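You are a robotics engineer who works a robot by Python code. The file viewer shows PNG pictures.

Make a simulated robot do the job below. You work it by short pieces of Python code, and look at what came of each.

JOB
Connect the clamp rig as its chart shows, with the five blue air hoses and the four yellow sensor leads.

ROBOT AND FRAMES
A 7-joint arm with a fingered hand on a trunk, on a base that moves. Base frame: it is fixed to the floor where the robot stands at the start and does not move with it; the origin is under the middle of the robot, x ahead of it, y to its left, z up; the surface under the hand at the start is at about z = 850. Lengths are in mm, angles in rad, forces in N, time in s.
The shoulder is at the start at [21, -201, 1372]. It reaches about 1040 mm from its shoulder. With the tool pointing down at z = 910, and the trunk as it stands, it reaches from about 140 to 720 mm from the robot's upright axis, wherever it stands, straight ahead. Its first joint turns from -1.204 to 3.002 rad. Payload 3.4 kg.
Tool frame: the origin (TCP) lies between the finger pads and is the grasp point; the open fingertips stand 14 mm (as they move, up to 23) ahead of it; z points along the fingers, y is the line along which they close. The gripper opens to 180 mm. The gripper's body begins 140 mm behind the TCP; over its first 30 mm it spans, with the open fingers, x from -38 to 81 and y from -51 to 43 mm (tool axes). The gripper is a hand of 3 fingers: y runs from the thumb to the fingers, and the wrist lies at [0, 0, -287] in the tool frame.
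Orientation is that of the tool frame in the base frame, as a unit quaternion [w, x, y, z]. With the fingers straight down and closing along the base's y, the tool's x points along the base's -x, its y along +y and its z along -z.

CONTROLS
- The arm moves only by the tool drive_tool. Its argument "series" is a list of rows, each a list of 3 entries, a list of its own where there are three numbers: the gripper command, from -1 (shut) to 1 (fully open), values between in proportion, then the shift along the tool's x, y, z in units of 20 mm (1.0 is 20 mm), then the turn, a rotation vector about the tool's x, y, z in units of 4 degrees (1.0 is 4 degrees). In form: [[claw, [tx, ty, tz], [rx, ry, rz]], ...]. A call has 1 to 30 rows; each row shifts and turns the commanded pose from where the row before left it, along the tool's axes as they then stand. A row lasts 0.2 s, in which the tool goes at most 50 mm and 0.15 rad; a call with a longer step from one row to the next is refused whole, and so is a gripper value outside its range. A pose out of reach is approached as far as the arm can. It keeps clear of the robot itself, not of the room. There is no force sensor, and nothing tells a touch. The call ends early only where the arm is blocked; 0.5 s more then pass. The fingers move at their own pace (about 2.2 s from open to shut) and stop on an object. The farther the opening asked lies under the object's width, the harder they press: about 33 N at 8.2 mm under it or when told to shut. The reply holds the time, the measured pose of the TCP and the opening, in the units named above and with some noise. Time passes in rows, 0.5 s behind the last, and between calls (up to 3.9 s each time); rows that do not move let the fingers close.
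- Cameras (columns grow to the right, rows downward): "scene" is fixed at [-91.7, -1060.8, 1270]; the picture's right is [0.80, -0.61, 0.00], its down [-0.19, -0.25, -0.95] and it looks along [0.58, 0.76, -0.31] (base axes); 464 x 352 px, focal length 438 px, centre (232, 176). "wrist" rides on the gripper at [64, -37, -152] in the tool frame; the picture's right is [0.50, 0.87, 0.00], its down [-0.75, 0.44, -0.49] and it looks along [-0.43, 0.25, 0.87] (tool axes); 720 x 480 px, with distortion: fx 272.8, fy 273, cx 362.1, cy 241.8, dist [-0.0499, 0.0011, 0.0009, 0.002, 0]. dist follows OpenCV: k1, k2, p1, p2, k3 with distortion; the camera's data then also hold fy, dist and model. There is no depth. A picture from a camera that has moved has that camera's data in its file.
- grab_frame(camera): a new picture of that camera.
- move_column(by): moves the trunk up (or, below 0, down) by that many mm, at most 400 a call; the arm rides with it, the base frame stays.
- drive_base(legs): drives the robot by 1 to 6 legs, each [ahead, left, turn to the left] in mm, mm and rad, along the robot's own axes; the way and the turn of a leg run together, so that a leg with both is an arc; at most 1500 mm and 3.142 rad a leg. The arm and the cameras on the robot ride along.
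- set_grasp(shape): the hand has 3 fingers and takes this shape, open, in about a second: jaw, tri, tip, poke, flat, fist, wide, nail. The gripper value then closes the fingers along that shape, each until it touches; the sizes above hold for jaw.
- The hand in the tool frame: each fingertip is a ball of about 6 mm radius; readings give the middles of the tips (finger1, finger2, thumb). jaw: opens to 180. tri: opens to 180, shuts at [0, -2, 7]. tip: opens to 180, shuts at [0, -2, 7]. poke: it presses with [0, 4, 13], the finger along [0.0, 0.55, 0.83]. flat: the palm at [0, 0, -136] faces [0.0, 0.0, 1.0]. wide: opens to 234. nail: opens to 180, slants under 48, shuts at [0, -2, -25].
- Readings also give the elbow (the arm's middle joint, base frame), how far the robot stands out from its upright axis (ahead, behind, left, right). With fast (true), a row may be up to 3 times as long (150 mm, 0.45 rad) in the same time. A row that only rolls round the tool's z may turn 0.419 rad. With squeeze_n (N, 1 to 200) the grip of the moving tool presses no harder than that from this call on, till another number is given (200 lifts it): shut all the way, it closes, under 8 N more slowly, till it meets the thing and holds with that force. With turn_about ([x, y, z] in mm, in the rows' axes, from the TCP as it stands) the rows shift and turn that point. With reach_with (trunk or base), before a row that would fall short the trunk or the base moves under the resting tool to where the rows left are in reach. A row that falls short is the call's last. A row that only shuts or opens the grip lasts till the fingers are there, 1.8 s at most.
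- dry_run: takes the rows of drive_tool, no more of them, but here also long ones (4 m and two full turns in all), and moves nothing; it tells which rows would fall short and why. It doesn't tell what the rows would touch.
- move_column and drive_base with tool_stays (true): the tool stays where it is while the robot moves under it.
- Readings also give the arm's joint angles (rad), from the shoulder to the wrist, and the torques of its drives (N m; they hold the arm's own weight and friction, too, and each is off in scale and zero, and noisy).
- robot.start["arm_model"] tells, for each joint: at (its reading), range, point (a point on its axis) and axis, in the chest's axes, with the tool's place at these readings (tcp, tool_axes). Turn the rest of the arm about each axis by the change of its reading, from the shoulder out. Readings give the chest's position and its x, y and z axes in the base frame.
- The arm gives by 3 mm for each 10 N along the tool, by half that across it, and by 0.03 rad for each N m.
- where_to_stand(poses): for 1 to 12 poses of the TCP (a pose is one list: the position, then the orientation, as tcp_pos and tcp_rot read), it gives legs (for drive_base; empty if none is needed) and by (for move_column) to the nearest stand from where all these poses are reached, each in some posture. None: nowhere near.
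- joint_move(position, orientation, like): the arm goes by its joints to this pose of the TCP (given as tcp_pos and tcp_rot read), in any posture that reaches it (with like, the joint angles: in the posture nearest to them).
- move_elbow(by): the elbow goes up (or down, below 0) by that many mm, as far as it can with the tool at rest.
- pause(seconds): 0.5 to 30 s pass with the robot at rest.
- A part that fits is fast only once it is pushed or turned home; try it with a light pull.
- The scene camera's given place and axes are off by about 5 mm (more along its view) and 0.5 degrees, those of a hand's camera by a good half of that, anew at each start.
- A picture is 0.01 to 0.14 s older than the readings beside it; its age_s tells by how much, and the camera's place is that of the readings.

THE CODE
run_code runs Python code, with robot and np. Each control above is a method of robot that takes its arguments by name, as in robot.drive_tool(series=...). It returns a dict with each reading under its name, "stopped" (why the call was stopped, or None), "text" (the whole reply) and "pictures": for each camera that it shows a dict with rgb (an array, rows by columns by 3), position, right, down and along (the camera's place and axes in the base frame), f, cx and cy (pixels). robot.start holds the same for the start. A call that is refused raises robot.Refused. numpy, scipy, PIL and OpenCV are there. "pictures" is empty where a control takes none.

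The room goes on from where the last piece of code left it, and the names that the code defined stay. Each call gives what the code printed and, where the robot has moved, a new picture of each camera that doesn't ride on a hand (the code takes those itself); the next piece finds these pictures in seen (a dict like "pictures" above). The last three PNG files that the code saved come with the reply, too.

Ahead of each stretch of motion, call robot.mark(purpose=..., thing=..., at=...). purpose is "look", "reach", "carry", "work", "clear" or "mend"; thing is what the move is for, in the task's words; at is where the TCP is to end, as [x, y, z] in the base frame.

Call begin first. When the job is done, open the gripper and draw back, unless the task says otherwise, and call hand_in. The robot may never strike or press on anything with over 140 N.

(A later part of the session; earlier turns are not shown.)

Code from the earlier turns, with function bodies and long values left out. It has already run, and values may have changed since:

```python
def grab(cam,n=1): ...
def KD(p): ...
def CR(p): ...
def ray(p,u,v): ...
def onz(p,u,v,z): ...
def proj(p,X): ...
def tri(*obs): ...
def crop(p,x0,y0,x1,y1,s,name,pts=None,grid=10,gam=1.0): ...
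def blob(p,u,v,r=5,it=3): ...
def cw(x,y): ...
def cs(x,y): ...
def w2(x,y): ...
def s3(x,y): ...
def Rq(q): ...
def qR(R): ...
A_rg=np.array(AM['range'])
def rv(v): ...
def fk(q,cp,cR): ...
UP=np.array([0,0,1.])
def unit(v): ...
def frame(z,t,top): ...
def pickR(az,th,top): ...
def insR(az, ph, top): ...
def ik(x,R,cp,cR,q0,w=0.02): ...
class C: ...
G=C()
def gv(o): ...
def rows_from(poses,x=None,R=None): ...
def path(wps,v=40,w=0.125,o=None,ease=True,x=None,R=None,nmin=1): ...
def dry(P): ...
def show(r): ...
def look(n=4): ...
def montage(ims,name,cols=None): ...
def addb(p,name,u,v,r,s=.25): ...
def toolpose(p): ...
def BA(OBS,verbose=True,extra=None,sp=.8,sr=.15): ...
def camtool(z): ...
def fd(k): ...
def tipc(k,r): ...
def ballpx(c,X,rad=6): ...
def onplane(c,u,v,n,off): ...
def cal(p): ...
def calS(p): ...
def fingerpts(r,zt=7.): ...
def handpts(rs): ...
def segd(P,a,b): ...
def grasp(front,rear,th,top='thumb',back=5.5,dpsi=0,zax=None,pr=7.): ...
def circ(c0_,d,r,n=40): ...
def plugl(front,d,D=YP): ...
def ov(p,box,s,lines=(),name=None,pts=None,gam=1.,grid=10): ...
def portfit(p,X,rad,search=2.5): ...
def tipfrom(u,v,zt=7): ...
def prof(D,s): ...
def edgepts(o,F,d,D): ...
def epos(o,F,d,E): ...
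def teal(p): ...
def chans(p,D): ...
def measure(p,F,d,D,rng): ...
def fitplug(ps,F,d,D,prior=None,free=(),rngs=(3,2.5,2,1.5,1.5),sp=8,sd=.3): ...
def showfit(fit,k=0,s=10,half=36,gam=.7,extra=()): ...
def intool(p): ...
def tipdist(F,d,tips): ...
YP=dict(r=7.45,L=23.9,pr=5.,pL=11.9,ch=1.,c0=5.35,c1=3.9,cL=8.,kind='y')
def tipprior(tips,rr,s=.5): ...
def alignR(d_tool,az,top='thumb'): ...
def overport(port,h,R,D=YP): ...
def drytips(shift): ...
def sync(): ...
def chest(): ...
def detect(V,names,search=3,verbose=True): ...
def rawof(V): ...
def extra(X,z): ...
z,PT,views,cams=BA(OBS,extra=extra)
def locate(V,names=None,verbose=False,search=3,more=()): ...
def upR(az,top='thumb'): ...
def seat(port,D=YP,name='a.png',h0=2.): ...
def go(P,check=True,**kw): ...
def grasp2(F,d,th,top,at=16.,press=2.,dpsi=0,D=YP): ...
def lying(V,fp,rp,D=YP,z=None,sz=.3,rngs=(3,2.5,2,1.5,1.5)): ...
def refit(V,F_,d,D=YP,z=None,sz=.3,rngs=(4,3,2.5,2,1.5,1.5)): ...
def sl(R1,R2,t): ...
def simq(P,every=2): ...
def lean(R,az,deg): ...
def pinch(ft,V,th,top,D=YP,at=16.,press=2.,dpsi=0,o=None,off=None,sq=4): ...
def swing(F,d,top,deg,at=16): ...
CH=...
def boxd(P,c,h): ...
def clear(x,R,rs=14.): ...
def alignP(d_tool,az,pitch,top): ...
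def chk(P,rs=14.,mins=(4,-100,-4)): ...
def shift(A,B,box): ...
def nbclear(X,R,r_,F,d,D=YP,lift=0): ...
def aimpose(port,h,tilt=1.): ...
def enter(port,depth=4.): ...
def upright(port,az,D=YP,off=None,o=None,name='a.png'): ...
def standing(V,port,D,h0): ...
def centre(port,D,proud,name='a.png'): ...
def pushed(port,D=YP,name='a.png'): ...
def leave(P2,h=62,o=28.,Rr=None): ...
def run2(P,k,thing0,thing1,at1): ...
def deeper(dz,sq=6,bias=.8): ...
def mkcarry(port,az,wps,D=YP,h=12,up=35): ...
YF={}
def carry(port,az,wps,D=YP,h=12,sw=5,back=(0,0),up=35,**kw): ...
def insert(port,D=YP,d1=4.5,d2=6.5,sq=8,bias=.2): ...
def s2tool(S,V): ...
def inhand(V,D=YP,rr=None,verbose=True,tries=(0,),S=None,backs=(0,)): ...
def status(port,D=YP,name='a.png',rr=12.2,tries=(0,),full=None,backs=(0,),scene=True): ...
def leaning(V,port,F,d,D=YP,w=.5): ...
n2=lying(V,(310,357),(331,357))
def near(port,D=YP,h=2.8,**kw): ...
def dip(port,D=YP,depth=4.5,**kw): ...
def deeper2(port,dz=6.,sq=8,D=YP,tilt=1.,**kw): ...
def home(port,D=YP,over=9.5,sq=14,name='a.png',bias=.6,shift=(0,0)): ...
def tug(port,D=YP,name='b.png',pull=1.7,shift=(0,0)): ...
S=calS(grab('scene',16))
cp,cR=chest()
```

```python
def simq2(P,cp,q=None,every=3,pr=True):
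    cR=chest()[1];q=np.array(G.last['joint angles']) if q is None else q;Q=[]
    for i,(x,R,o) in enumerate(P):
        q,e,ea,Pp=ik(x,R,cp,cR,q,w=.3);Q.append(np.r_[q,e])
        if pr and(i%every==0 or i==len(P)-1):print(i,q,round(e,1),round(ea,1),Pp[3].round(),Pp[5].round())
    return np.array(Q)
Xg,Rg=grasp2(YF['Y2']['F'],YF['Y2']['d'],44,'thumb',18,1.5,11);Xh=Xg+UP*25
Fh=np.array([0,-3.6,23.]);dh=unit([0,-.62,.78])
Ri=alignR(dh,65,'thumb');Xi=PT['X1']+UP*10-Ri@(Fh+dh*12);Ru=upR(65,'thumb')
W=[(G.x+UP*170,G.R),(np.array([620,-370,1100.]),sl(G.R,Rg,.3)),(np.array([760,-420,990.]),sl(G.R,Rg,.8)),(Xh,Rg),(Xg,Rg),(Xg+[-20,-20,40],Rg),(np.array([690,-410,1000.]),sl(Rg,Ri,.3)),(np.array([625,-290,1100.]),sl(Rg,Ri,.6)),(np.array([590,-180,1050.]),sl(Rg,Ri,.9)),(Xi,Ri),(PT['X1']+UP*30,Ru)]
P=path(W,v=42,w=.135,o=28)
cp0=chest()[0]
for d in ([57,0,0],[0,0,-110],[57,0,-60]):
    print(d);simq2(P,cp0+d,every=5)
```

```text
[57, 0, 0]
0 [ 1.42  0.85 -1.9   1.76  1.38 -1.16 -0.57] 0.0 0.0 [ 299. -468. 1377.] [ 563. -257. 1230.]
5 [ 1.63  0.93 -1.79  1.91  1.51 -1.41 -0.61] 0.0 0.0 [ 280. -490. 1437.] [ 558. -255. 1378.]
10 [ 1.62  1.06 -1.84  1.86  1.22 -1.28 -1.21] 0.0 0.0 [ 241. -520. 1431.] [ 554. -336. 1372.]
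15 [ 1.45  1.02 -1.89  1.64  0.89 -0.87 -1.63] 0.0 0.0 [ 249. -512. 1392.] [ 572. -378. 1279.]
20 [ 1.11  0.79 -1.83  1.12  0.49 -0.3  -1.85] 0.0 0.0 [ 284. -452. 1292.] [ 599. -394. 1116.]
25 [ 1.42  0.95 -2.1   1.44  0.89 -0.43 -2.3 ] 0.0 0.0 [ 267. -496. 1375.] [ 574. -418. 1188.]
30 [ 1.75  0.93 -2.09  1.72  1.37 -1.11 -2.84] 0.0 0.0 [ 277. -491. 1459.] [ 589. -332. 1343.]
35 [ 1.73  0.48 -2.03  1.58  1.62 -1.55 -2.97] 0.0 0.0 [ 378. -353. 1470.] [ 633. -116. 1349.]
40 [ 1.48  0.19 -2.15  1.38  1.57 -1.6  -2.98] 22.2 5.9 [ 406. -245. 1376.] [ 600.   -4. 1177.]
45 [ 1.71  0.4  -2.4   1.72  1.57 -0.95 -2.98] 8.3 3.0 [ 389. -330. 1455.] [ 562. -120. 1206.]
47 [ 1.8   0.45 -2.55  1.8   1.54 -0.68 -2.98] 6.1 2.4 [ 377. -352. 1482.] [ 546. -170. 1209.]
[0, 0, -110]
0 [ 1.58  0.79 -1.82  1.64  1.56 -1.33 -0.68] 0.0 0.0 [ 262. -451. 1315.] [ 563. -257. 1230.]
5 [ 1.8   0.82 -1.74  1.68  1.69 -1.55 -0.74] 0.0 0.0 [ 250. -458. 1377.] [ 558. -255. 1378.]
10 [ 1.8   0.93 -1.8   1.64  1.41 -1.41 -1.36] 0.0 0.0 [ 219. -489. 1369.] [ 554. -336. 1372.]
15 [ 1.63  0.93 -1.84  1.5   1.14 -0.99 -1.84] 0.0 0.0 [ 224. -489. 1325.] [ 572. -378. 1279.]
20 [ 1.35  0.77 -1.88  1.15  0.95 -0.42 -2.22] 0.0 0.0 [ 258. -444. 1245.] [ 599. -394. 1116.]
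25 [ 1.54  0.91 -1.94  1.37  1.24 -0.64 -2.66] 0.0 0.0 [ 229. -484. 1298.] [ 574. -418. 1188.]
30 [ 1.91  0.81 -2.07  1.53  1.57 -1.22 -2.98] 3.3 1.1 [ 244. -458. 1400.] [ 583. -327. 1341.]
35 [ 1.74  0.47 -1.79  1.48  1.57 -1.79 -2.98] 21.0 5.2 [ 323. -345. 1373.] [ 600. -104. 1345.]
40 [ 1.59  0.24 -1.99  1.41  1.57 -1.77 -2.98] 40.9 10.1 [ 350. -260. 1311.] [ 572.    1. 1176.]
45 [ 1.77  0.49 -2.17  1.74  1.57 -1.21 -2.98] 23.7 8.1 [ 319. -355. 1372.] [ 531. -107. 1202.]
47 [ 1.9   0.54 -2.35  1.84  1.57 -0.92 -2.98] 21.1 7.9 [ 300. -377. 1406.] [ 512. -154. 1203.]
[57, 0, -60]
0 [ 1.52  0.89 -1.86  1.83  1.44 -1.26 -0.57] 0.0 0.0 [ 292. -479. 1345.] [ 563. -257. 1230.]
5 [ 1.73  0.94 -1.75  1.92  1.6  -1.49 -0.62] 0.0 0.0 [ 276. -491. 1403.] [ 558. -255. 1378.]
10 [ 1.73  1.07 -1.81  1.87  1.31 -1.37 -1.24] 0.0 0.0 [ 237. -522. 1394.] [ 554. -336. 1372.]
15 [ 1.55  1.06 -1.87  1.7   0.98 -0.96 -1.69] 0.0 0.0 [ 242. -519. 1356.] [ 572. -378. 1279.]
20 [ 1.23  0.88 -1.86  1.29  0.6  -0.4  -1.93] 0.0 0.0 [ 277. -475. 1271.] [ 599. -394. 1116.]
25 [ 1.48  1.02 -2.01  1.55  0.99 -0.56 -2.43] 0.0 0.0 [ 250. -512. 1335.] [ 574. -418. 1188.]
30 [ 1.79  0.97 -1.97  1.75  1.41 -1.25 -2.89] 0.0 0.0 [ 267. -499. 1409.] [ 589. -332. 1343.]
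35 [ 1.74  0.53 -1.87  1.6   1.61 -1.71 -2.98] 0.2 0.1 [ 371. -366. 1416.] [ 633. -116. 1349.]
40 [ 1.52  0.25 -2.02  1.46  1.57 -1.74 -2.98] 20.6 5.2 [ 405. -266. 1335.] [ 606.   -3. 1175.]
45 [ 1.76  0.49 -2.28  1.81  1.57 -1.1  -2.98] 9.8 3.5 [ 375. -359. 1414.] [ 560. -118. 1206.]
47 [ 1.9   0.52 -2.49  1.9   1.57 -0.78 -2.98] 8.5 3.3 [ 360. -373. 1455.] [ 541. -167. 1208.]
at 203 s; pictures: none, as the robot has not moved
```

```python
print(A_rg.T)
def linkclear(X,R,rs):
    H=handpts(rs);Pw=H[:,:3]@R.T+X;c=Pw[:,2]-H[:,3]-851
    return [c[i*42:(i+1)*42].reshape(3,14).min(1).round(1) for i in range(3)],c[126:].min().round(1)
for th in (38,40,42,44):
  for dp in (10,15,20):
    Xg,Rg=grasp2(YF['Y2']['F'],YF['Y2']['d'],th,'f1',18,1.5,dp);print(th,dp,np.round(clear(Xg,Rg,20)[0],1),np.round(clear(Xg+UP*25,Rg,20)[0],1),linkclear(Xg,Rg,20))
Xg,Rg=grasp2(YF['Y2']['F'],YF['Y2']['d'],42,'f1',18,1.5,15);Xh=Xg+UP*25
Fh=np.array([1.9,1.3,22.]);dh=unit([.53,.3,.79])
Ri=alignR(dh,80,'f1');Xi=PT['X1']+UP*10-Ri@(Fh+dh*12);Ru=upR(80,'f1')
W=[(G.x+UP*170,G.R),(np.array([620,-400,1100.]),sl(G.R,Rg,.4)),(np.array([760,-450,990.]),sl(G.R,Rg,.9)),(Xh,Rg),(Xg,Rg),(Xg+[-20,-20,40],Rg),(np.array([690,-410,1000.]),sl(Rg,Ri,.3)),(np.array([625,-290,1100.]),sl(Rg,Ri,.6)),(np.array([590,-180,1050.]),sl(Rg,Ri,.9)),(Xi,Ri),(PT['X1']+UP*30,Ru)]
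P=path(W,v=42,w=.135,o=28)
for d in ([57,0,0],[0,0,-110]):
    print(d);simq2(P,cp0+d,every=4)
```

```text
[[-1.15 -0.4  -2.57  0.03 -2.86 -2.01 -3.  ]
 [ 2.97  2.57  2.57  2.51  2.86  2.01  3.  ]]
38 10 10.5 10.2 ([array([98. , 57.4, 20.1]), array([27.5,  3.3, -3.5]), array([27.5,  3.3, -3.5])], np.float64(74.8))
38 15 15.2 17.0 ([array([98. , 57.4, 20.1]), array([27.5,  3.3, -3.5]), array([27.5,  3.3, -3.5])], np.float64(74.8))
38 20 20.6 23.6 ([array([98. , 57.4, 20.1]), array([27.5,  3.3, -3.5]), array([27.5,  3.3, -3.5])], np.float64(74.8))
40 10 8.1 10.2 ([array([98.7, 57. , 19.5]), array([30.2,  4.5, -3.5]), array([30.2,  4.5, -3.5])], np.float64(79.6))
40 15 12.8 16.8 ([array([98.7, 57. , 19.5]), array([30.2,  4.5, -3.5]), array([30.2,  4.5, -3.5])], np.float64(79.6))
40 20 18.1 23.3 ([array([98.7, 57. , 19.5]), array([30.2,  4.5, -3.5]), array([30.2,  4.5, -3.5])], np.float64(79.6))
42 10 5.5 10.3 ([array([99.2, 56.6, 18.9]), array([32.8,  5.6, -3.4]), array([32.8,  5.6, -3.4])], np.float64(84.2))
42 15 10.2 16.7 ([array([99.2, 56.6, 18.9]), array([32.8,  5.6, -3.4]), array([32.8,  5.6, -3.4])], np.float64(84.2))
42 20 15.4 23.0 ([array([99.2, 56.6, 18.9]), array([32.8,  5.6, -3.4]), array([32.8,  5.6, -3.4])], np.float64(84.2))
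44 10 2.7 10.4 ([array([99.6, 56.1, 18.2]), array([35.3,  6.7, -3.3]), array([35.3,  6.7, -3.3])], np.float64(88.7))
44 15 7.4 16.6 ([array([99.6, 56.1, 18.2]), array([35.3,  6.7, -3.3]), array([35.3,  6.7, -3.3])], np.float64(88.7))
44 20 12.6 22.7 ([array([99.6, 56.1, 18.2]), array([35.3,  6.7, -3.3]), array([35.3,  6.7, -3.3])], np.float64(88.7))
[57, 0, 0]
0 [ 1.42  0.85 -1.9   1.76  1.37 -1.16 -0.57] 0.0 0.0 [ 299. -467. 1377.] [ 563. -257. 1229.]
4 [ 1.62  0.93 -1.78  1.89  1.54 -1.4  -0.57] 0.0 0.0 [ 282. -488. 1435.] [ 563. -257. 1374.]
8 [ 1.59  1.08 -1.71  1.84  1.62 -1.28 -0.4 ] 0.0 0.0 [ 235. -524. 1429.] [ 557. -353. 1379.]
12 [ 1.54  1.2  -1.65  1.68  1.73 -1.14 -0.3 ] 0.0 0.0 [ 194. -547. 1421.] [ 551. -472. 1368.]
16 [ 1.46  1.23 -1.63  1.59  1.77 -0.92 -0.03] 0.0 0.0 [ 183. -552. 1410.] [ 542. -519. 1337.]
20 [ 1.35  1.18 -1.64  1.49  1.71 -0.62  0.36] 0.0 0.0 [ 197. -543. 1388.] [ 547. -530. 1272.]
24 [ 1.18  1.05 -1.65  1.35  1.32 -0.33  1.09] 0.0 0.0 [ 227. -518. 1343.] [ 562. -505. 1192.]
28 [ 0.82  0.7  -1.31  0.99  0.71 -0.26  1.65] 0.0 0.0 [ 260. -424. 1220.] [ 592. -413. 1065.]
32 [ 0.97  0.99 -1.4   1.44  0.91 -0.6   1.44] 0.0 0.0 [ 225. -504. 1299.] [ 565. -432. 1181.]
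36 [ 1.2   1.06 -1.45  1.7   1.09 -1.14  1.14] 0.0 0.0 [ 229. -519. 1355.] [ 566. -382. 1303.]
40 [ 1.42  0.81 -1.54  1.8   1.22 -1.65  1.11] 0.0 0.0 [ 312. -455. 1386.] [ 586. -209. 1376.]
44 [ 1.47  0.43 -1.76  1.6   1.33 -1.82  0.99] 0.0 0.0 [ 386. -331. 1385.] [ 607.  -46. 1308.]
48 [ 1.33  0.25 -1.96  1.39  1.3  -1.72  0.9 ] 0.0 0.0 [ 393. -264. 1327.] [ 590.    2. 1165.]
52 [ 1.32  0.59 -1.83  1.68  1.26 -1.38  0.83] 0.0 0.0 [ 351. -387. 1338.] [ 569. -121. 1207.]
54 [ 1.29  0.72 -1.77  1.74  1.28 -1.23  0.75] 0.0 0.0 [ 323. -428. 1336.] [ 561. -177. 1210.]
[0, 0, -110]
0 [ 1.58  0.79 -1.82  1.64  1.56 -1.33 -0.69] 0.0 0.0 [ 262. -451. 1314.] [ 563. -257. 1229.]
4 [ 1.78  0.81 -1.73  1.66  1.71 -1.56 -0.7 ] 0.0 0.0 [ 253. -455. 1375.] [ 563. -257. 1374.]
8 [ 1.78  0.94 -1.69  1.61  1.78 -1.45 -0.5 ] 0.0 0.0 [ 216. -492. 1366.] [ 557. -353. 1379.]
12 [ 1.74  1.05 -1.65  1.44  1.84 -1.34 -0.35] 0.0 0.0 [ 186. -517. 1352.] [ 551. -472. 1368.]
16 [ 1.67  1.09 -1.62  1.38  1.86 -1.13 -0.06] 0.0 0.0 [ 174. -526. 1337.] [ 542. -519. 1337.]
20 [ 1.55  1.07 -1.63  1.32  1.8  -0.84  0.32] 0.0 0.0 [ 181. -522. 1314.] [ 547. -530. 1272.]
24 [ 1.43  0.99 -1.7   1.26  1.57 -0.52  0.92] 0.0 0.0 [ 205. -503. 1282.] [ 562. -505. 1192.]
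28 [ 1.15  0.74 -1.61  1.04  1.   -0.34  1.62] 0.0 0.0 [ 247. -435. 1192.] [ 592. -413. 1065.]
32 [ 1.35  0.95 -1.64  1.38  1.19 -0.69  1.33] 0.0 0.0 [ 211. -494. 1261.] [ 565. -432. 1181.]
36 [ 1.58  0.96 -1.66  1.54  1.33 -1.21  1.04] 0.0 0.0 [ 216. -496. 1317.] [ 566. -382. 1303.]
40 [ 1.75  0.69 -1.72  1.57  1.46 -1.64  0.98] 0.0 0.0 [ 283. -419. 1369.] [ 586. -209. 1376.]
44 [ 1.73  0.33 -1.88  1.39  1.55 -1.8   0.83] 0.0 0.0 [ 341. -294. 1367.] [ 607.  -46. 1308.]
48 [ 1.57  0.19 -2.04  1.31  1.51 -1.72  0.77] 0.0 0.0 [ 353. -243. 1304.] [ 590.    2. 1165.]
52 [ 1.58  0.53 -1.89  1.59  1.51 -1.42  0.72] 0.0 0.0 [ 317. -368. 1312.] [ 569. -121. 1207.]
54 [ 1.55  0.66 -1.83  1.65  1.53 -1.3   0.65] 0.0 0.0 [ 292. -410. 1305.] [ 561. -177. 1210.]
at 203 s; pictures: none, as the robot has not moved
```

```python
Xg,Rg=grasp2(YF['Y2']['F'],YF['Y2']['d'],42,'f1',18,1.5,16);Xh=Xg+[0,-4,25];R0=G.R.copy()
P=leave([(np.array([580,-330,1035.]),sl(R0,Rg,.22)),(np.array([630,-440,1030.]),sl(R0,Rg,.6))],h=70,o=29.)
if chk(P,20):
    print([np.round(clear(P[-1][0]+[a,0,0],P[-1][1],20)) for a in(0,55)])
    run2(P,5,G.thing+' at X3','yellow sensor lead from S2',Xg);G.thing='yellow sensor lead from S2'
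    r=robot.drive_base(legs=[[55,0,0]]);print(r['stopped'],r['robot x, y, heading']);G.last=r;G.x,G.R,_=sync()
    P=path([(np.array([755,-435,965.]),sl(R0,Rg,.92)),(Xh+[-8,-8,22],Rg),(Xh,Rg)],v=36,w=.135,o=29.)
    chk(P,20);simq(P,3)
```

```text
rows 16 min clearance chart/rig/table [69.39  6.54 53.04] [0 0 0]
every row is in reach
[array([128., 137., 158.]), array([ 99., 146., 158.])]
t 208.8 stop None tcp [ 632.3 -438.8 1029.8] err [ 2.3  1.2 -0.2] rot err [-0.23 -0.06 -0.08] open 28.7
  tips [[18.7, 9.7, 6.7], [-18.0, 10.8, 6.8], [0.0, -22.2, 6.9]] q [1.368, 1.131, -1.658, 1.414, 1.815, -0.754, -0.005]
None [-0.1, -1.3, 0.001]
rows 10 min clearance chart/rig/table [20.98 76.47 22.1 ] [8 9 9]
every row is in reach
0 [ 1.35  1.13 -1.65  1.4   1.83 -0.72  0.03] 0.0 0.0 [ 209. -536. 1388.] [ 556. -536. 1264.]
3 [ 1.28  1.11 -1.71  1.42  1.65 -0.44  0.54] 0.0 0.0 [ 212. -532. 1372.] [ 546. -518. 1218.]
6 [ 1.03  0.99 -1.55  1.3   1.08 -0.29  1.34] 0.0 0.0 [ 226. -505. 1311.] [ 559. -482. 1156.]
9 [ 0.85  0.73 -1.34  1.01  0.78 -0.27  1.6 ] 0.0 0.0 [ 259. -433. 1236.] [ 592. -421. 1083.]
at 210 s; pictures: scene
```

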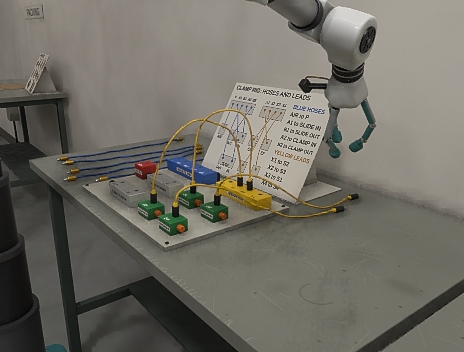

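```python
go(P)
V=cal(look(6));S=calS(grab('scene',16))
ft=refit(V,YF['Y2']['F'],YF['Y2']['d']);f2=refit([V,S],ft['F'],ft['d'],rngs=(1.5,1.5))
ov(V,(0,0,720,480),2,[np.linspace(CH['br'],CH['tr'],30),np.linspace(CH['br'],CH['foot'],30)],grid=50).save('b.png');showfit(f2,s=8,half=45).save('a.png')
print(V['tool'][0]-G.x)
```

```text
t 212.8 stop None tcp [ 802.  -387.9  892.8] err [-1.14  0.77  1.69] rot err [0.11 0.02 0.14] open 28.7
  tips [[17.3, 11.1, 7.0], [-18.0, 10.8, 6.8], [0.0, -22.2, 6.9]] q [0.873, 0.74, -1.401, 1.035, 0.721, -0.255, 1.7]
F [ 820.92 -391.11  857.64] az -7.7 dz -0.03 sd [0.31 0.17 0.3  0.01 0.01] rms 0.21 [57]
F [ 820.43 -390.99  857.88] az -8.0 dz -0.05 sd [0.15 0.15 0.21 0.01 0.01] rms 0.30 [54, 64]
[-3.76 -1.55  1.43]
at 213 s; pictures: scene, b.png, a.png
```

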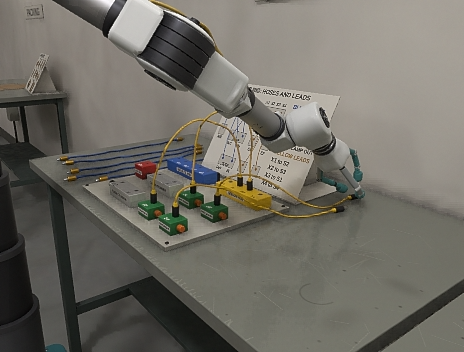

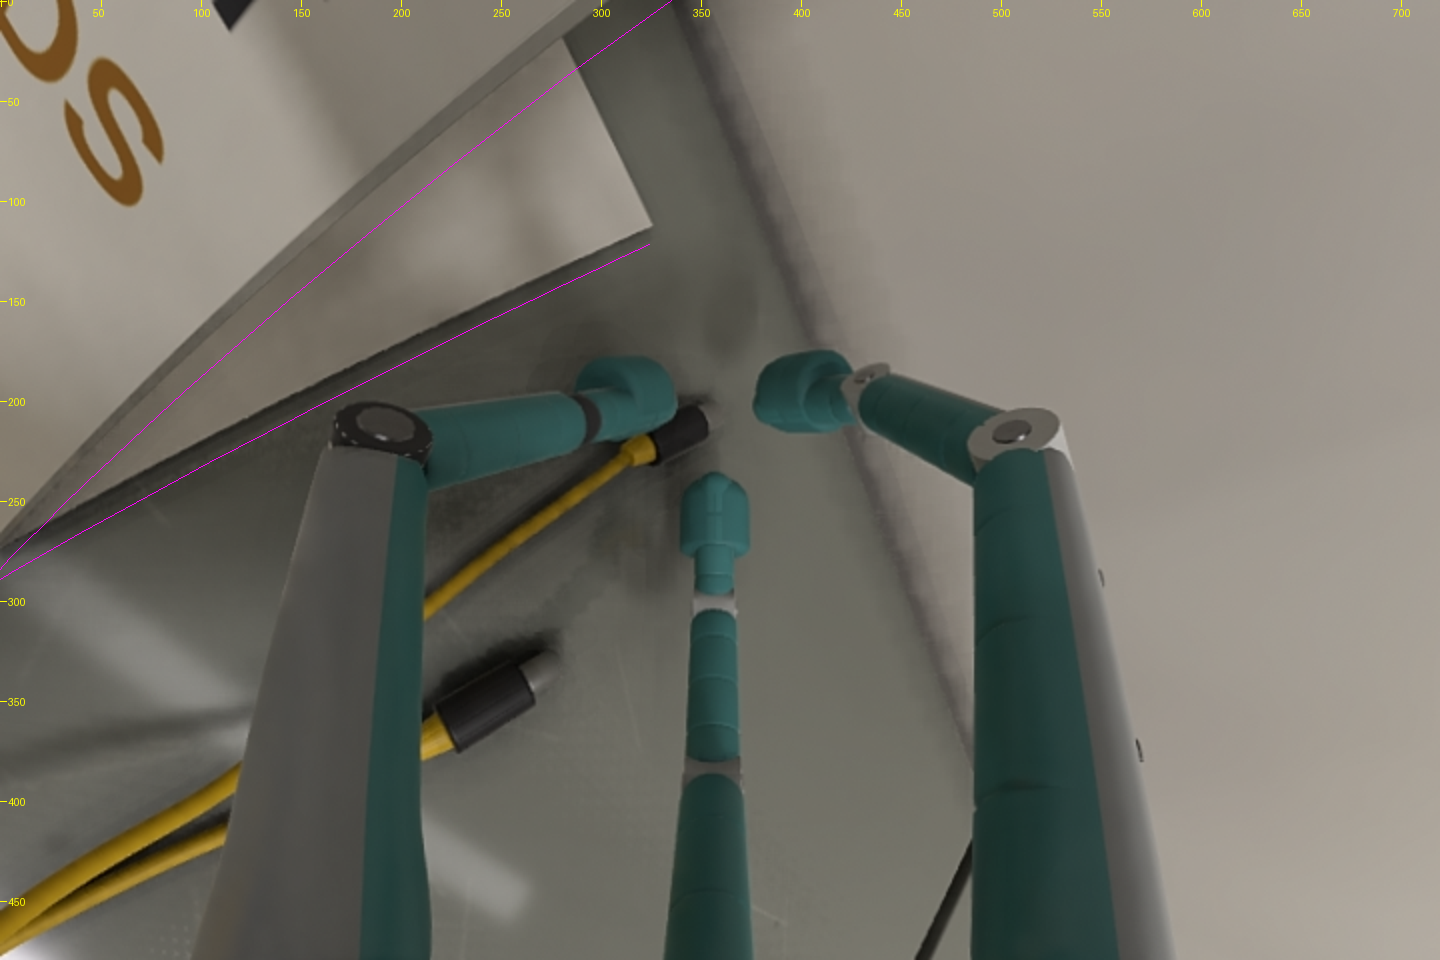

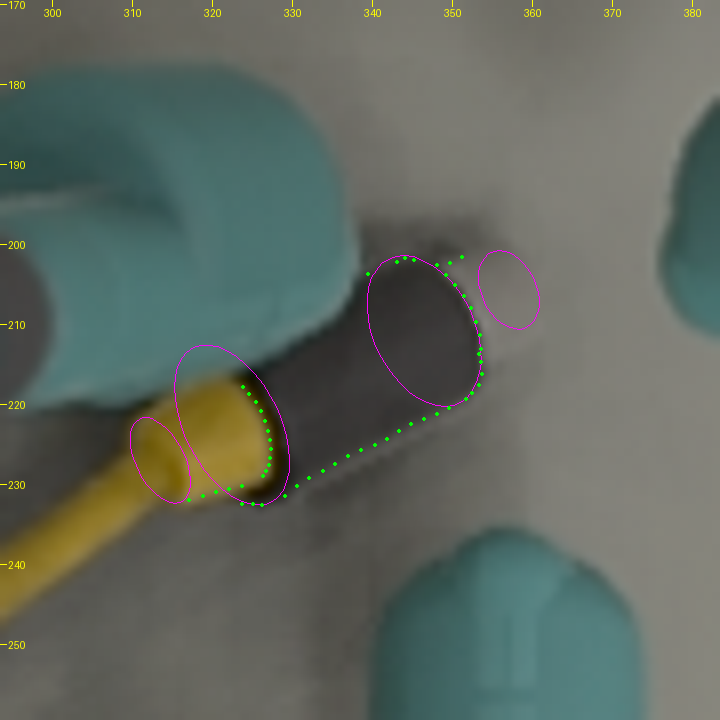

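```python
f2['F'][2]=857.6
Xg,Rg=grasp2(f2['F'],f2['d'],42,'f1',18,1.5,11);print(clear(Xg,Rg,20))
V2=pinch(f2,V,42,'f1',at=18.5,press=1.5,dpsi=11)
ft=inhand(V2,tries=(0,-6,6));showfit(ft,s=8,half=45).save('a.png');crop(V2,0,0,720,480,2,'b.png',grid=50)
```

```text
(np.float64(6.855849195016052), np.float64(50.160547334171525), np.float64(-3.0184316445835293))
t 214.9 stop None tcp [ 806.2 -384.2  865.7] err [0.84 2.69 1.13] rot err [ 0.13 -0.31 -0.07] open 16.9
  tips [[9.8, 5.3, 7.4], [-13.0, 9.6, 6.0], [0.4, -13.6, 6.8]] q [0.784, 0.649, -1.255, 0.937, 0.496, -0.295, 1.857]
F [ 3.15  4.6  21.19] d [0.54 0.35 0.76] tilt 40.3 rms 0.2 [45] [ -6.65 -18.6  -18.86] [13.8  13.06 13.79]
at 215 s; pictures: scene, a.png, b.png
```

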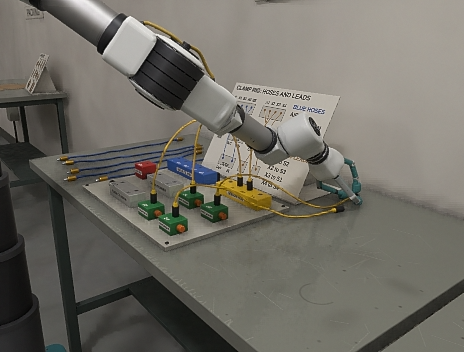

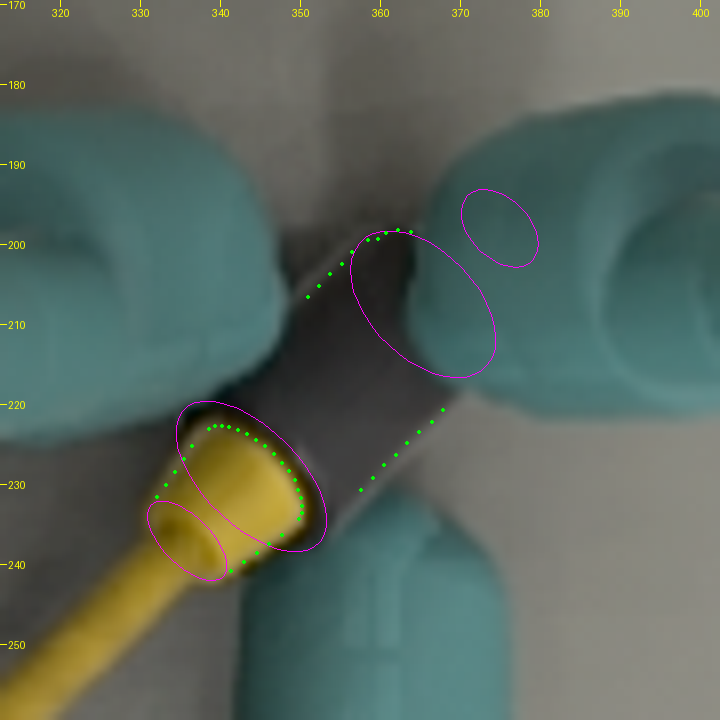

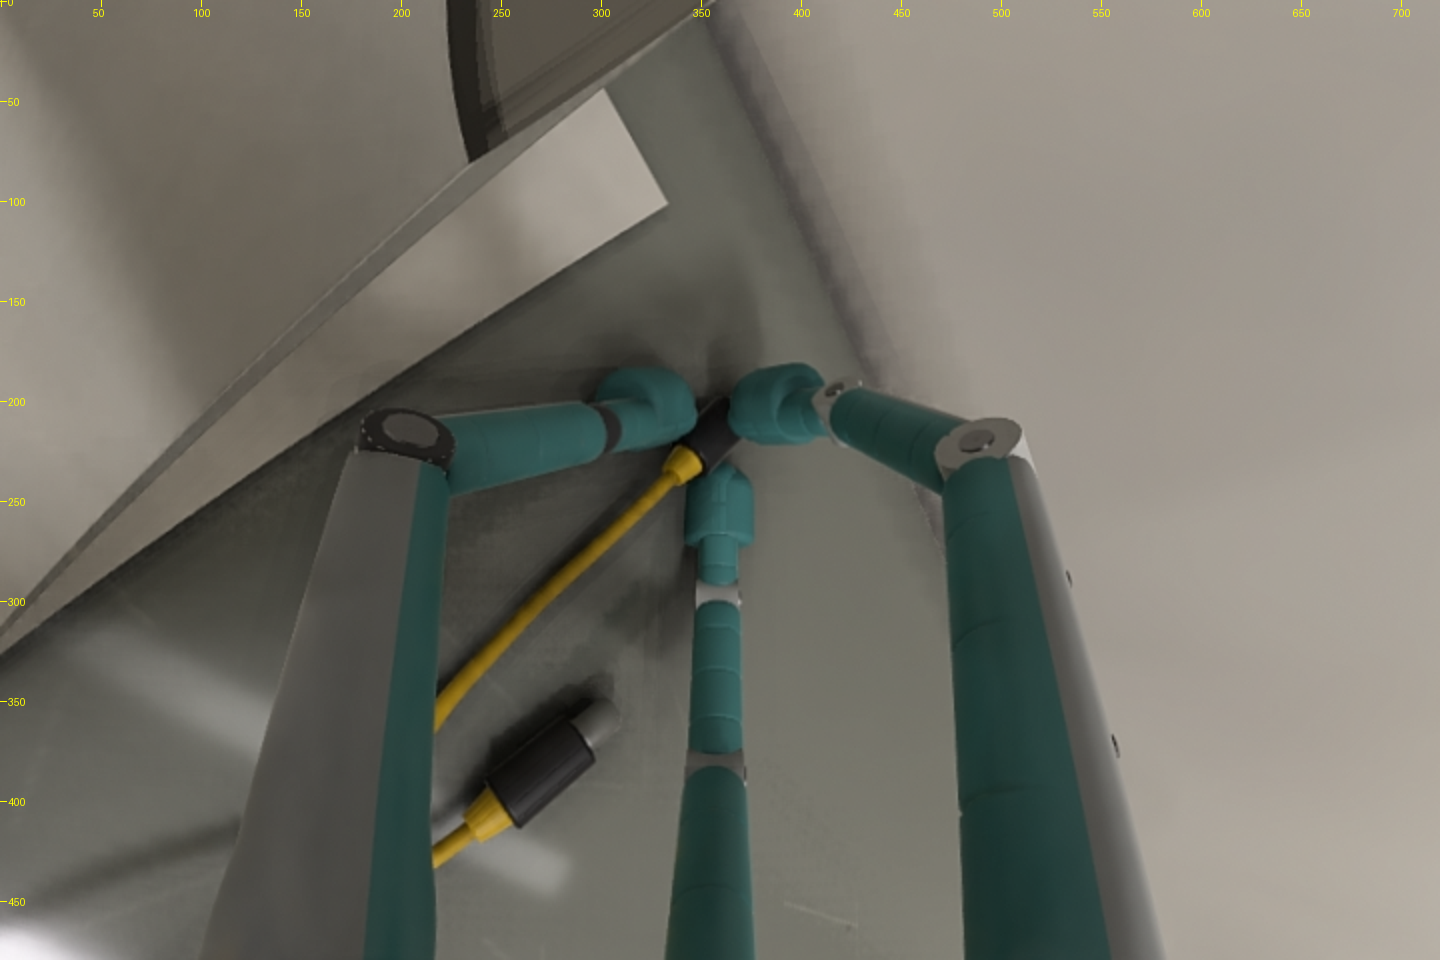

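```python
G.F,G.d=ft['F'],ft['d']
S=calS(grab('scene',8));crop(S,130,90,330,240,7,'a.png',grid=10)
def onplane(p,u,v,A,B):
    o=np.array(p['position']);d=onz(p,u,v,0)-o;n=np.cross(B-A,UP);return o+d*((A-o)@n)/(d@n)
for uv in[(195,140),(203,118),(220,108),(238,115),(248,140)]:print(onplane(S,*uv,PT['S1'],PT['X3']))
for uv in[(165,145),(190,120),(215,123),(235,140)]:print(onplane(S,*uv,PT['S3'],PT['X2']))
```

```text
[ 443.95 -193.3  1025.51]
[ 461.81 -202.85 1078.1 ]
[ 497.66 -222.02 1100.8 ]
[ 535.7  -242.37 1083.04]
[ 557.76 -254.17 1021.  ]
[ 362.05 -195.36 1025.89]
[ 426.28 -202.26 1077.3 ]
[ 491.6  -209.27 1063.63]
[ 547.4  -215.26 1014.97]
at 215 s; pictures: a.png
```

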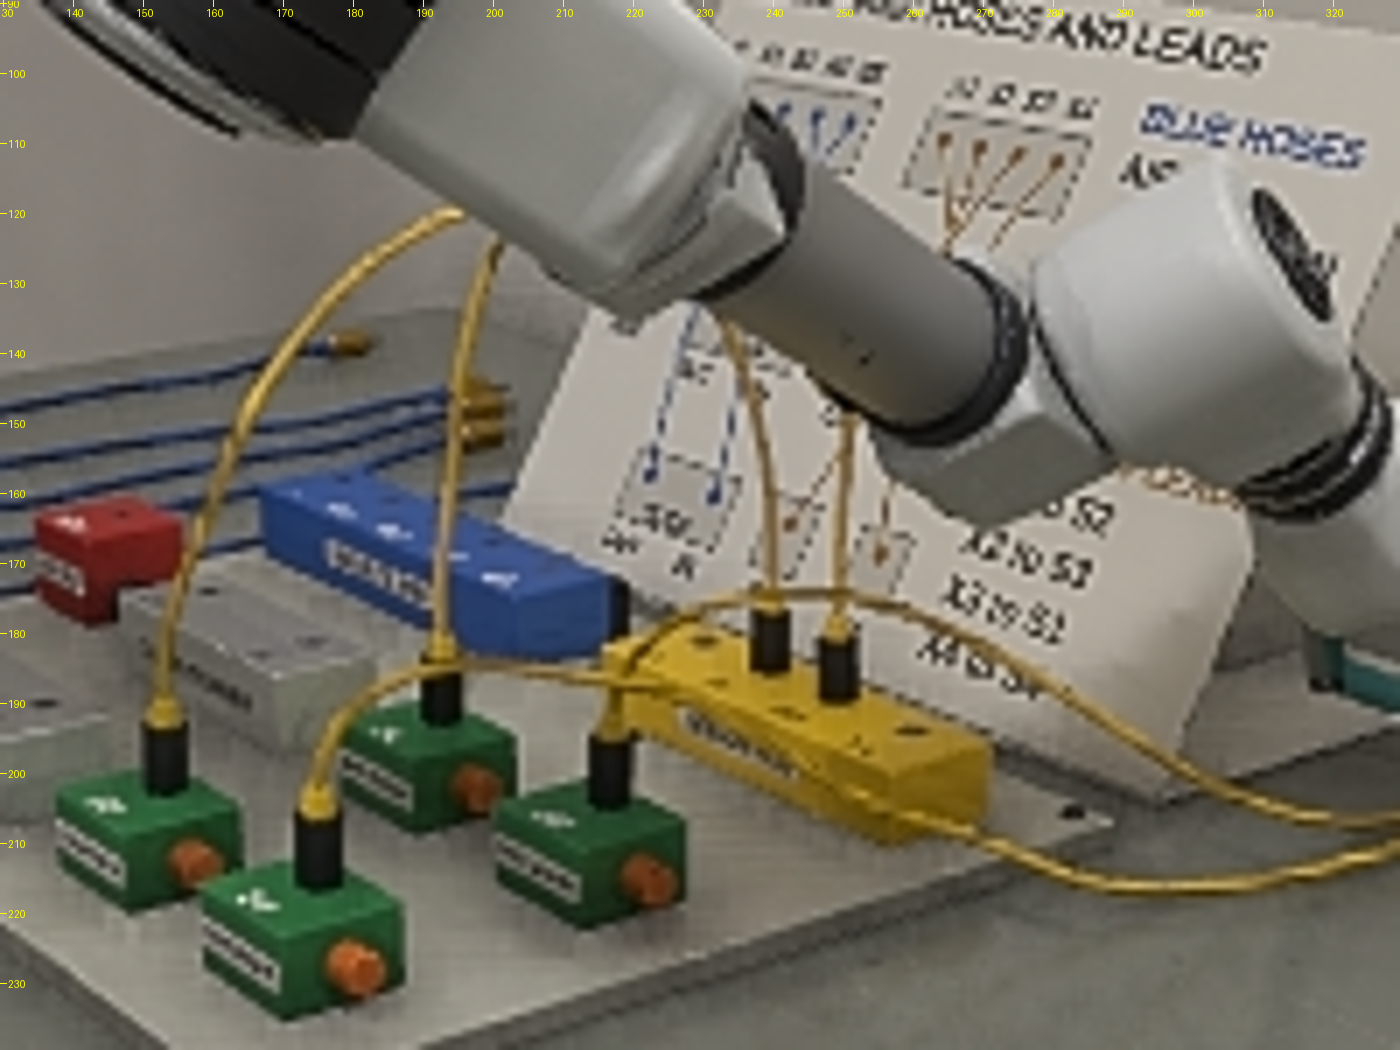

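```python
F_,d_=swing(G.F,G.d,G.top,5);Ri=alignR(d_,78,'f1')
W=[((745,-428,935),.08),((680,-415,1020),.3),((620,-305,1088),.6),((598,-190,1075),.88),((572,-163,1005),1.)]
P=[(G.x+np.r_[np.array((-.8,-.45))*hh,hh],G.R,0.) for hh in(4,11,21)]
P+=path([(np.array(a,float),sl(G.R,Ri,t)) for a,t in W]+[(PT['X1']+[0,8,41],Ri)],v=32,w=.13,o=0.,x=P[-1][0])
chk(P);simq(P,3);print([round(clear(x,R)[0]) for x,R,o in P])
```

```text
rows 23 min clearance chart/rig/table [ 8.12 16.79  1.78] [ 0 22  0]
every row is in reach
0 [ 0.79  0.66 -1.28  0.93  0.54 -0.28  1.84] 0.0 0.0 [ 256. -410. 1212.] [ 589. -400. 1061.]
3 [ 0.79  0.79 -1.28  1.12  0.56 -0.36  1.83] 0.0 0.0 [ 234. -450. 1233.] [ 570. -418. 1093.]
6 [ 0.98  1.03 -1.41  1.48  0.87 -0.64  1.52] 0.0 0.0 [ 209. -512. 1311.] [ 550. -437. 1196.]
9 [ 1.18  1.08 -1.44  1.69  1.08 -1.08  1.23] 0.0 0.0 [ 214. -523. 1357.] [ 556. -398. 1301.]
12 [ 1.35  0.93 -1.49  1.79  1.19 -1.5   1.14] 0.0 0.0 [ 271. -487. 1379.] [ 575. -280. 1365.]
15 [ 1.45  0.62 -1.62  1.65  1.3  -1.75  1.05] 0.0 0.0 [ 349. -395. 1389.] [ 611. -139. 1355.]
18 [ 1.46  0.35 -1.79  1.46  1.4  -1.83  0.92] 0.0 0.0 [ 389. -299. 1384.] [ 621.  -28. 1293.]
21 [ 1.35  0.24 -1.94  1.33  1.37 -1.73  0.87] 0.0 0.0 [ 389. -260. 1338.] [ 607.   -6. 1185.]
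22 [ 1.33  0.23 -1.95  1.3   1.36 -1.7   0.86] 0.0 0.0 [ 387. -257. 1331.] [ 606.   -9. 1168.]
[8, 17, 20, 25, 42, 56, 64, 76, 79, 83, 90, 102, 116, 122, 124, 124, 125, 127, 123, 116, 105, 93, 86]
at 215 s; pictures: scene
```

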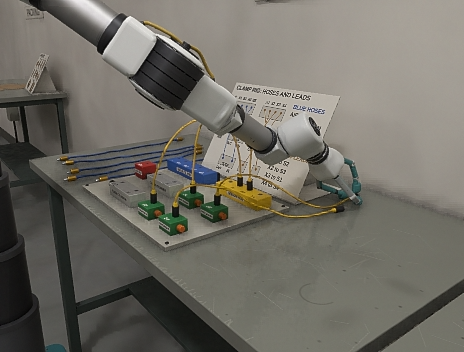

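```python
r=carry('X1',78,W,back=(-.8,-.45),h=10,up=30)
```

```text
rows 23 min clearance chart/rig/table [ 8.12 18.01  1.78] [ 0 22  0]
every row is in reach
t 220.9 stop None tcp [ 559.5 -166.   934.6] err [-2.4   1.06 -0.61] rot err [ 0.29 -0.12 -0.02] open 15.8
  tips [[7.4, 2.7, 5.8], [-13.4, 8.3, 7.6], [0.0, -12.7, 6.9]] q [1.337, 0.23, -1.95, 1.325, 1.358, -1.712, 0.885]
locate ['B2', 'A2'] rms px 0.01 tool-cmd [-1.69  0.95  0.92] [ 0.16 -0.13 -0.15]
F [ 1.85  2.28 23.25] d [0.45 0.26 0.86] tilt 31.0 rms 0.35 [37, 75] [-12.38 -18.7  -18.68] [13.5  12.82 12.1 ]
pin-port [-3.86 -1.06 10.65] (wrist only [-3.61 -2.13 10.83] ) dir [-0.05 -0.06 -1.  ]
at 221 s; pictures: scene, a.png, b.png
```

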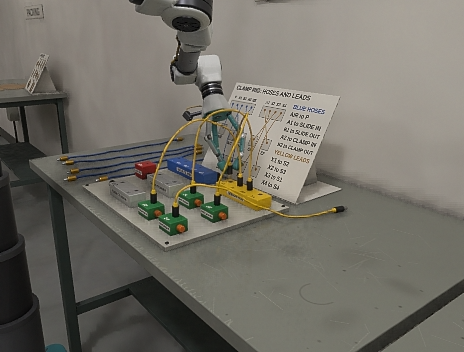

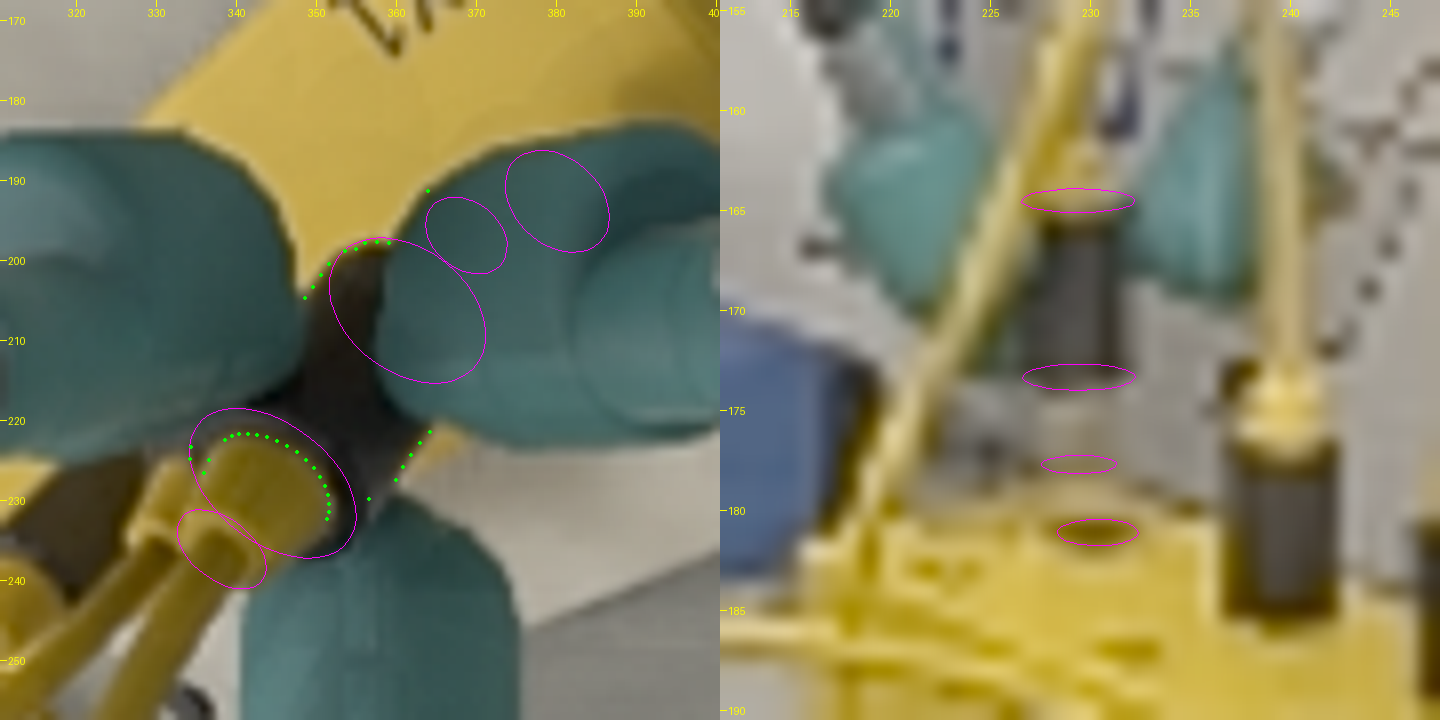

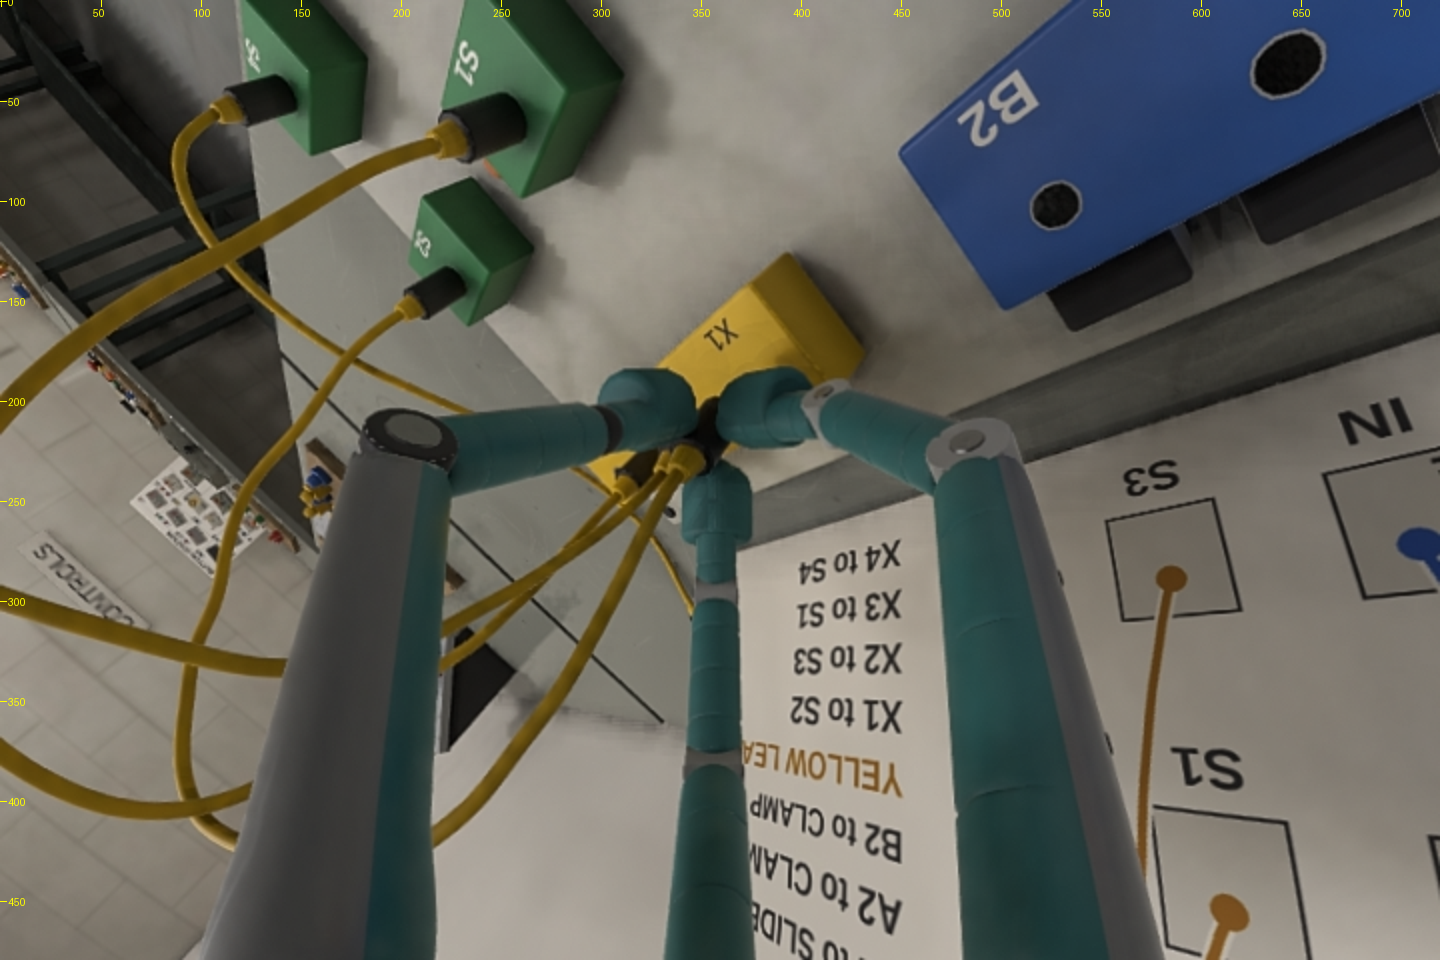

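```python
near('X1');
```

```text
t 221.8 stop None tcp [ 562.8 -167.   929.5] err [-1.47  1.08  1.38] rot err [ 0.07 -0.16  0.05] open 14.4
  tips [[7.8, 3.2, 6.6], [-13.4, 8.3, 7.6], [0.0, -12.7, 6.9]] q [1.351, 0.283, -1.953, 1.4, 1.339, -1.644, 0.92]
locate ['B2', 'A2'] rms px 0.05 tool-cmd [-0.96  1.39  2.65] [-0.07 -0.13 -0.08]
F [ 1.55  1.9  24.53] d [0.45 0.22 0.87] tilt 29.8 rms 0.29 [42, 73] [-12.47 -19.98 -19.16] [14.37 12.32 12.62]
pin-port [-0.1  -0.83  3.74] (wrist only [ 0.07 -0.82  5.04] ) dir [-0.04 -0.02 -1.  ]
at 222 s; pictures: scene, a.png
```

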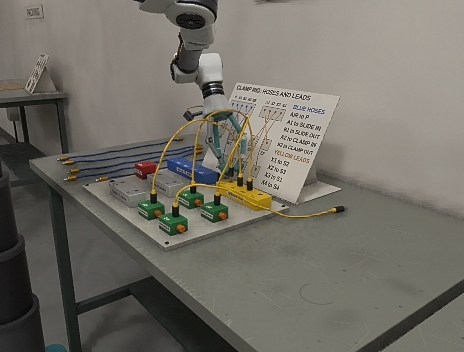

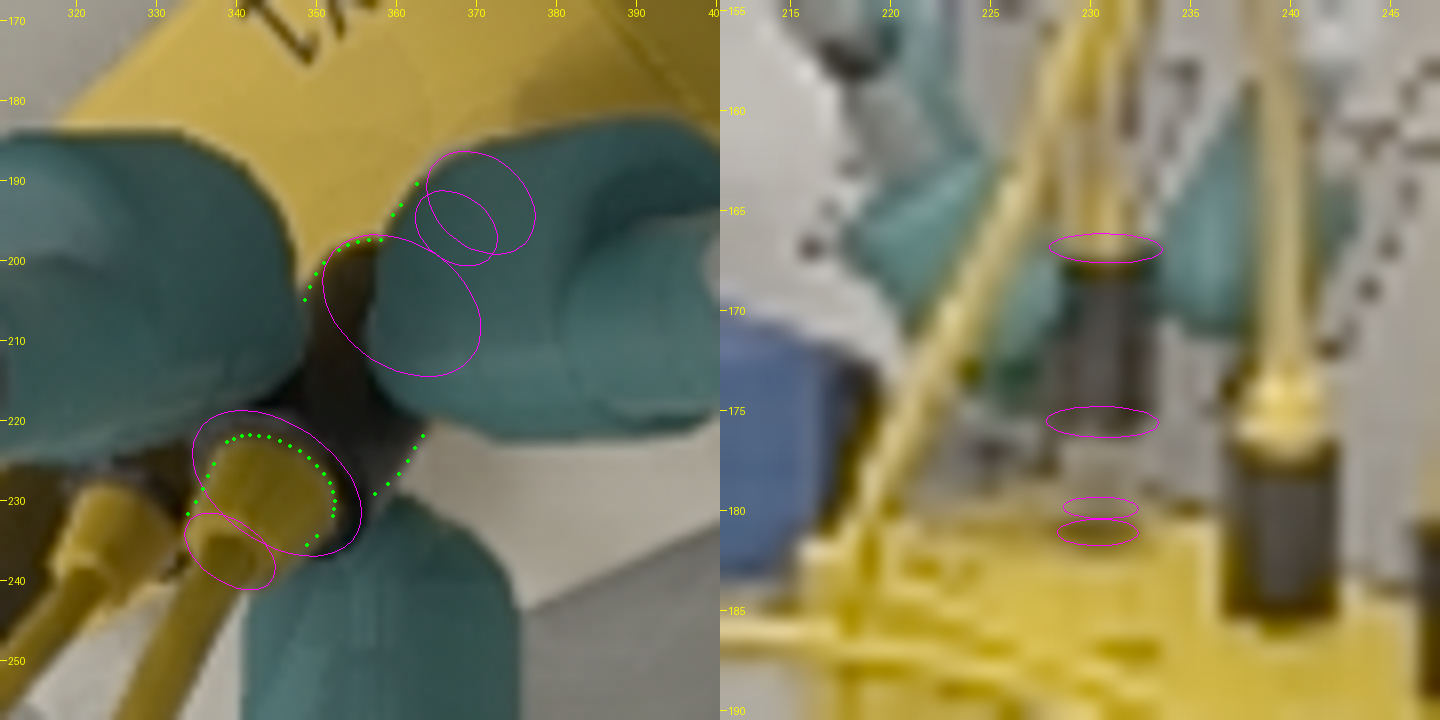

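```python
G.pin=PT['X1']+[-.1,-.6,4.4]
dip('X1',depth=5);
```

```text
t 223.2 stop None tcp [ 563.2 -167.3  921.1] err [-0.56  0.46  2.26] rot err [-0.05 -0.02 -0.08] open 14.8
  tips [[7.1, 3.7, 6.0], [-13.4, 8.3, 7.6], [0.0, -12.7, 6.9]] q [1.339, 0.29, -1.955, 1.407, 1.316, -1.621, 0.932]
locate ['B2', 'A2'] rms px 0.03 tool-cmd [-0.69  1.35  3.24] [ 0.08  0.02 -0.1 ]
F [ 2.62  1.61 21.46] d [0.51 0.24 0.83] tilt 33.9 rms 0.3 [41, 74] [-10.07 -18.03 -16.78] [12.73 12.98 11.92]
pin-port [-0.08  3.03 -2.85] (wrist only [ 0.22  0.09 -2.32] ) dir [-0.02  0.07 -1.  ]
at 223 s; pictures: scene, a.png
```

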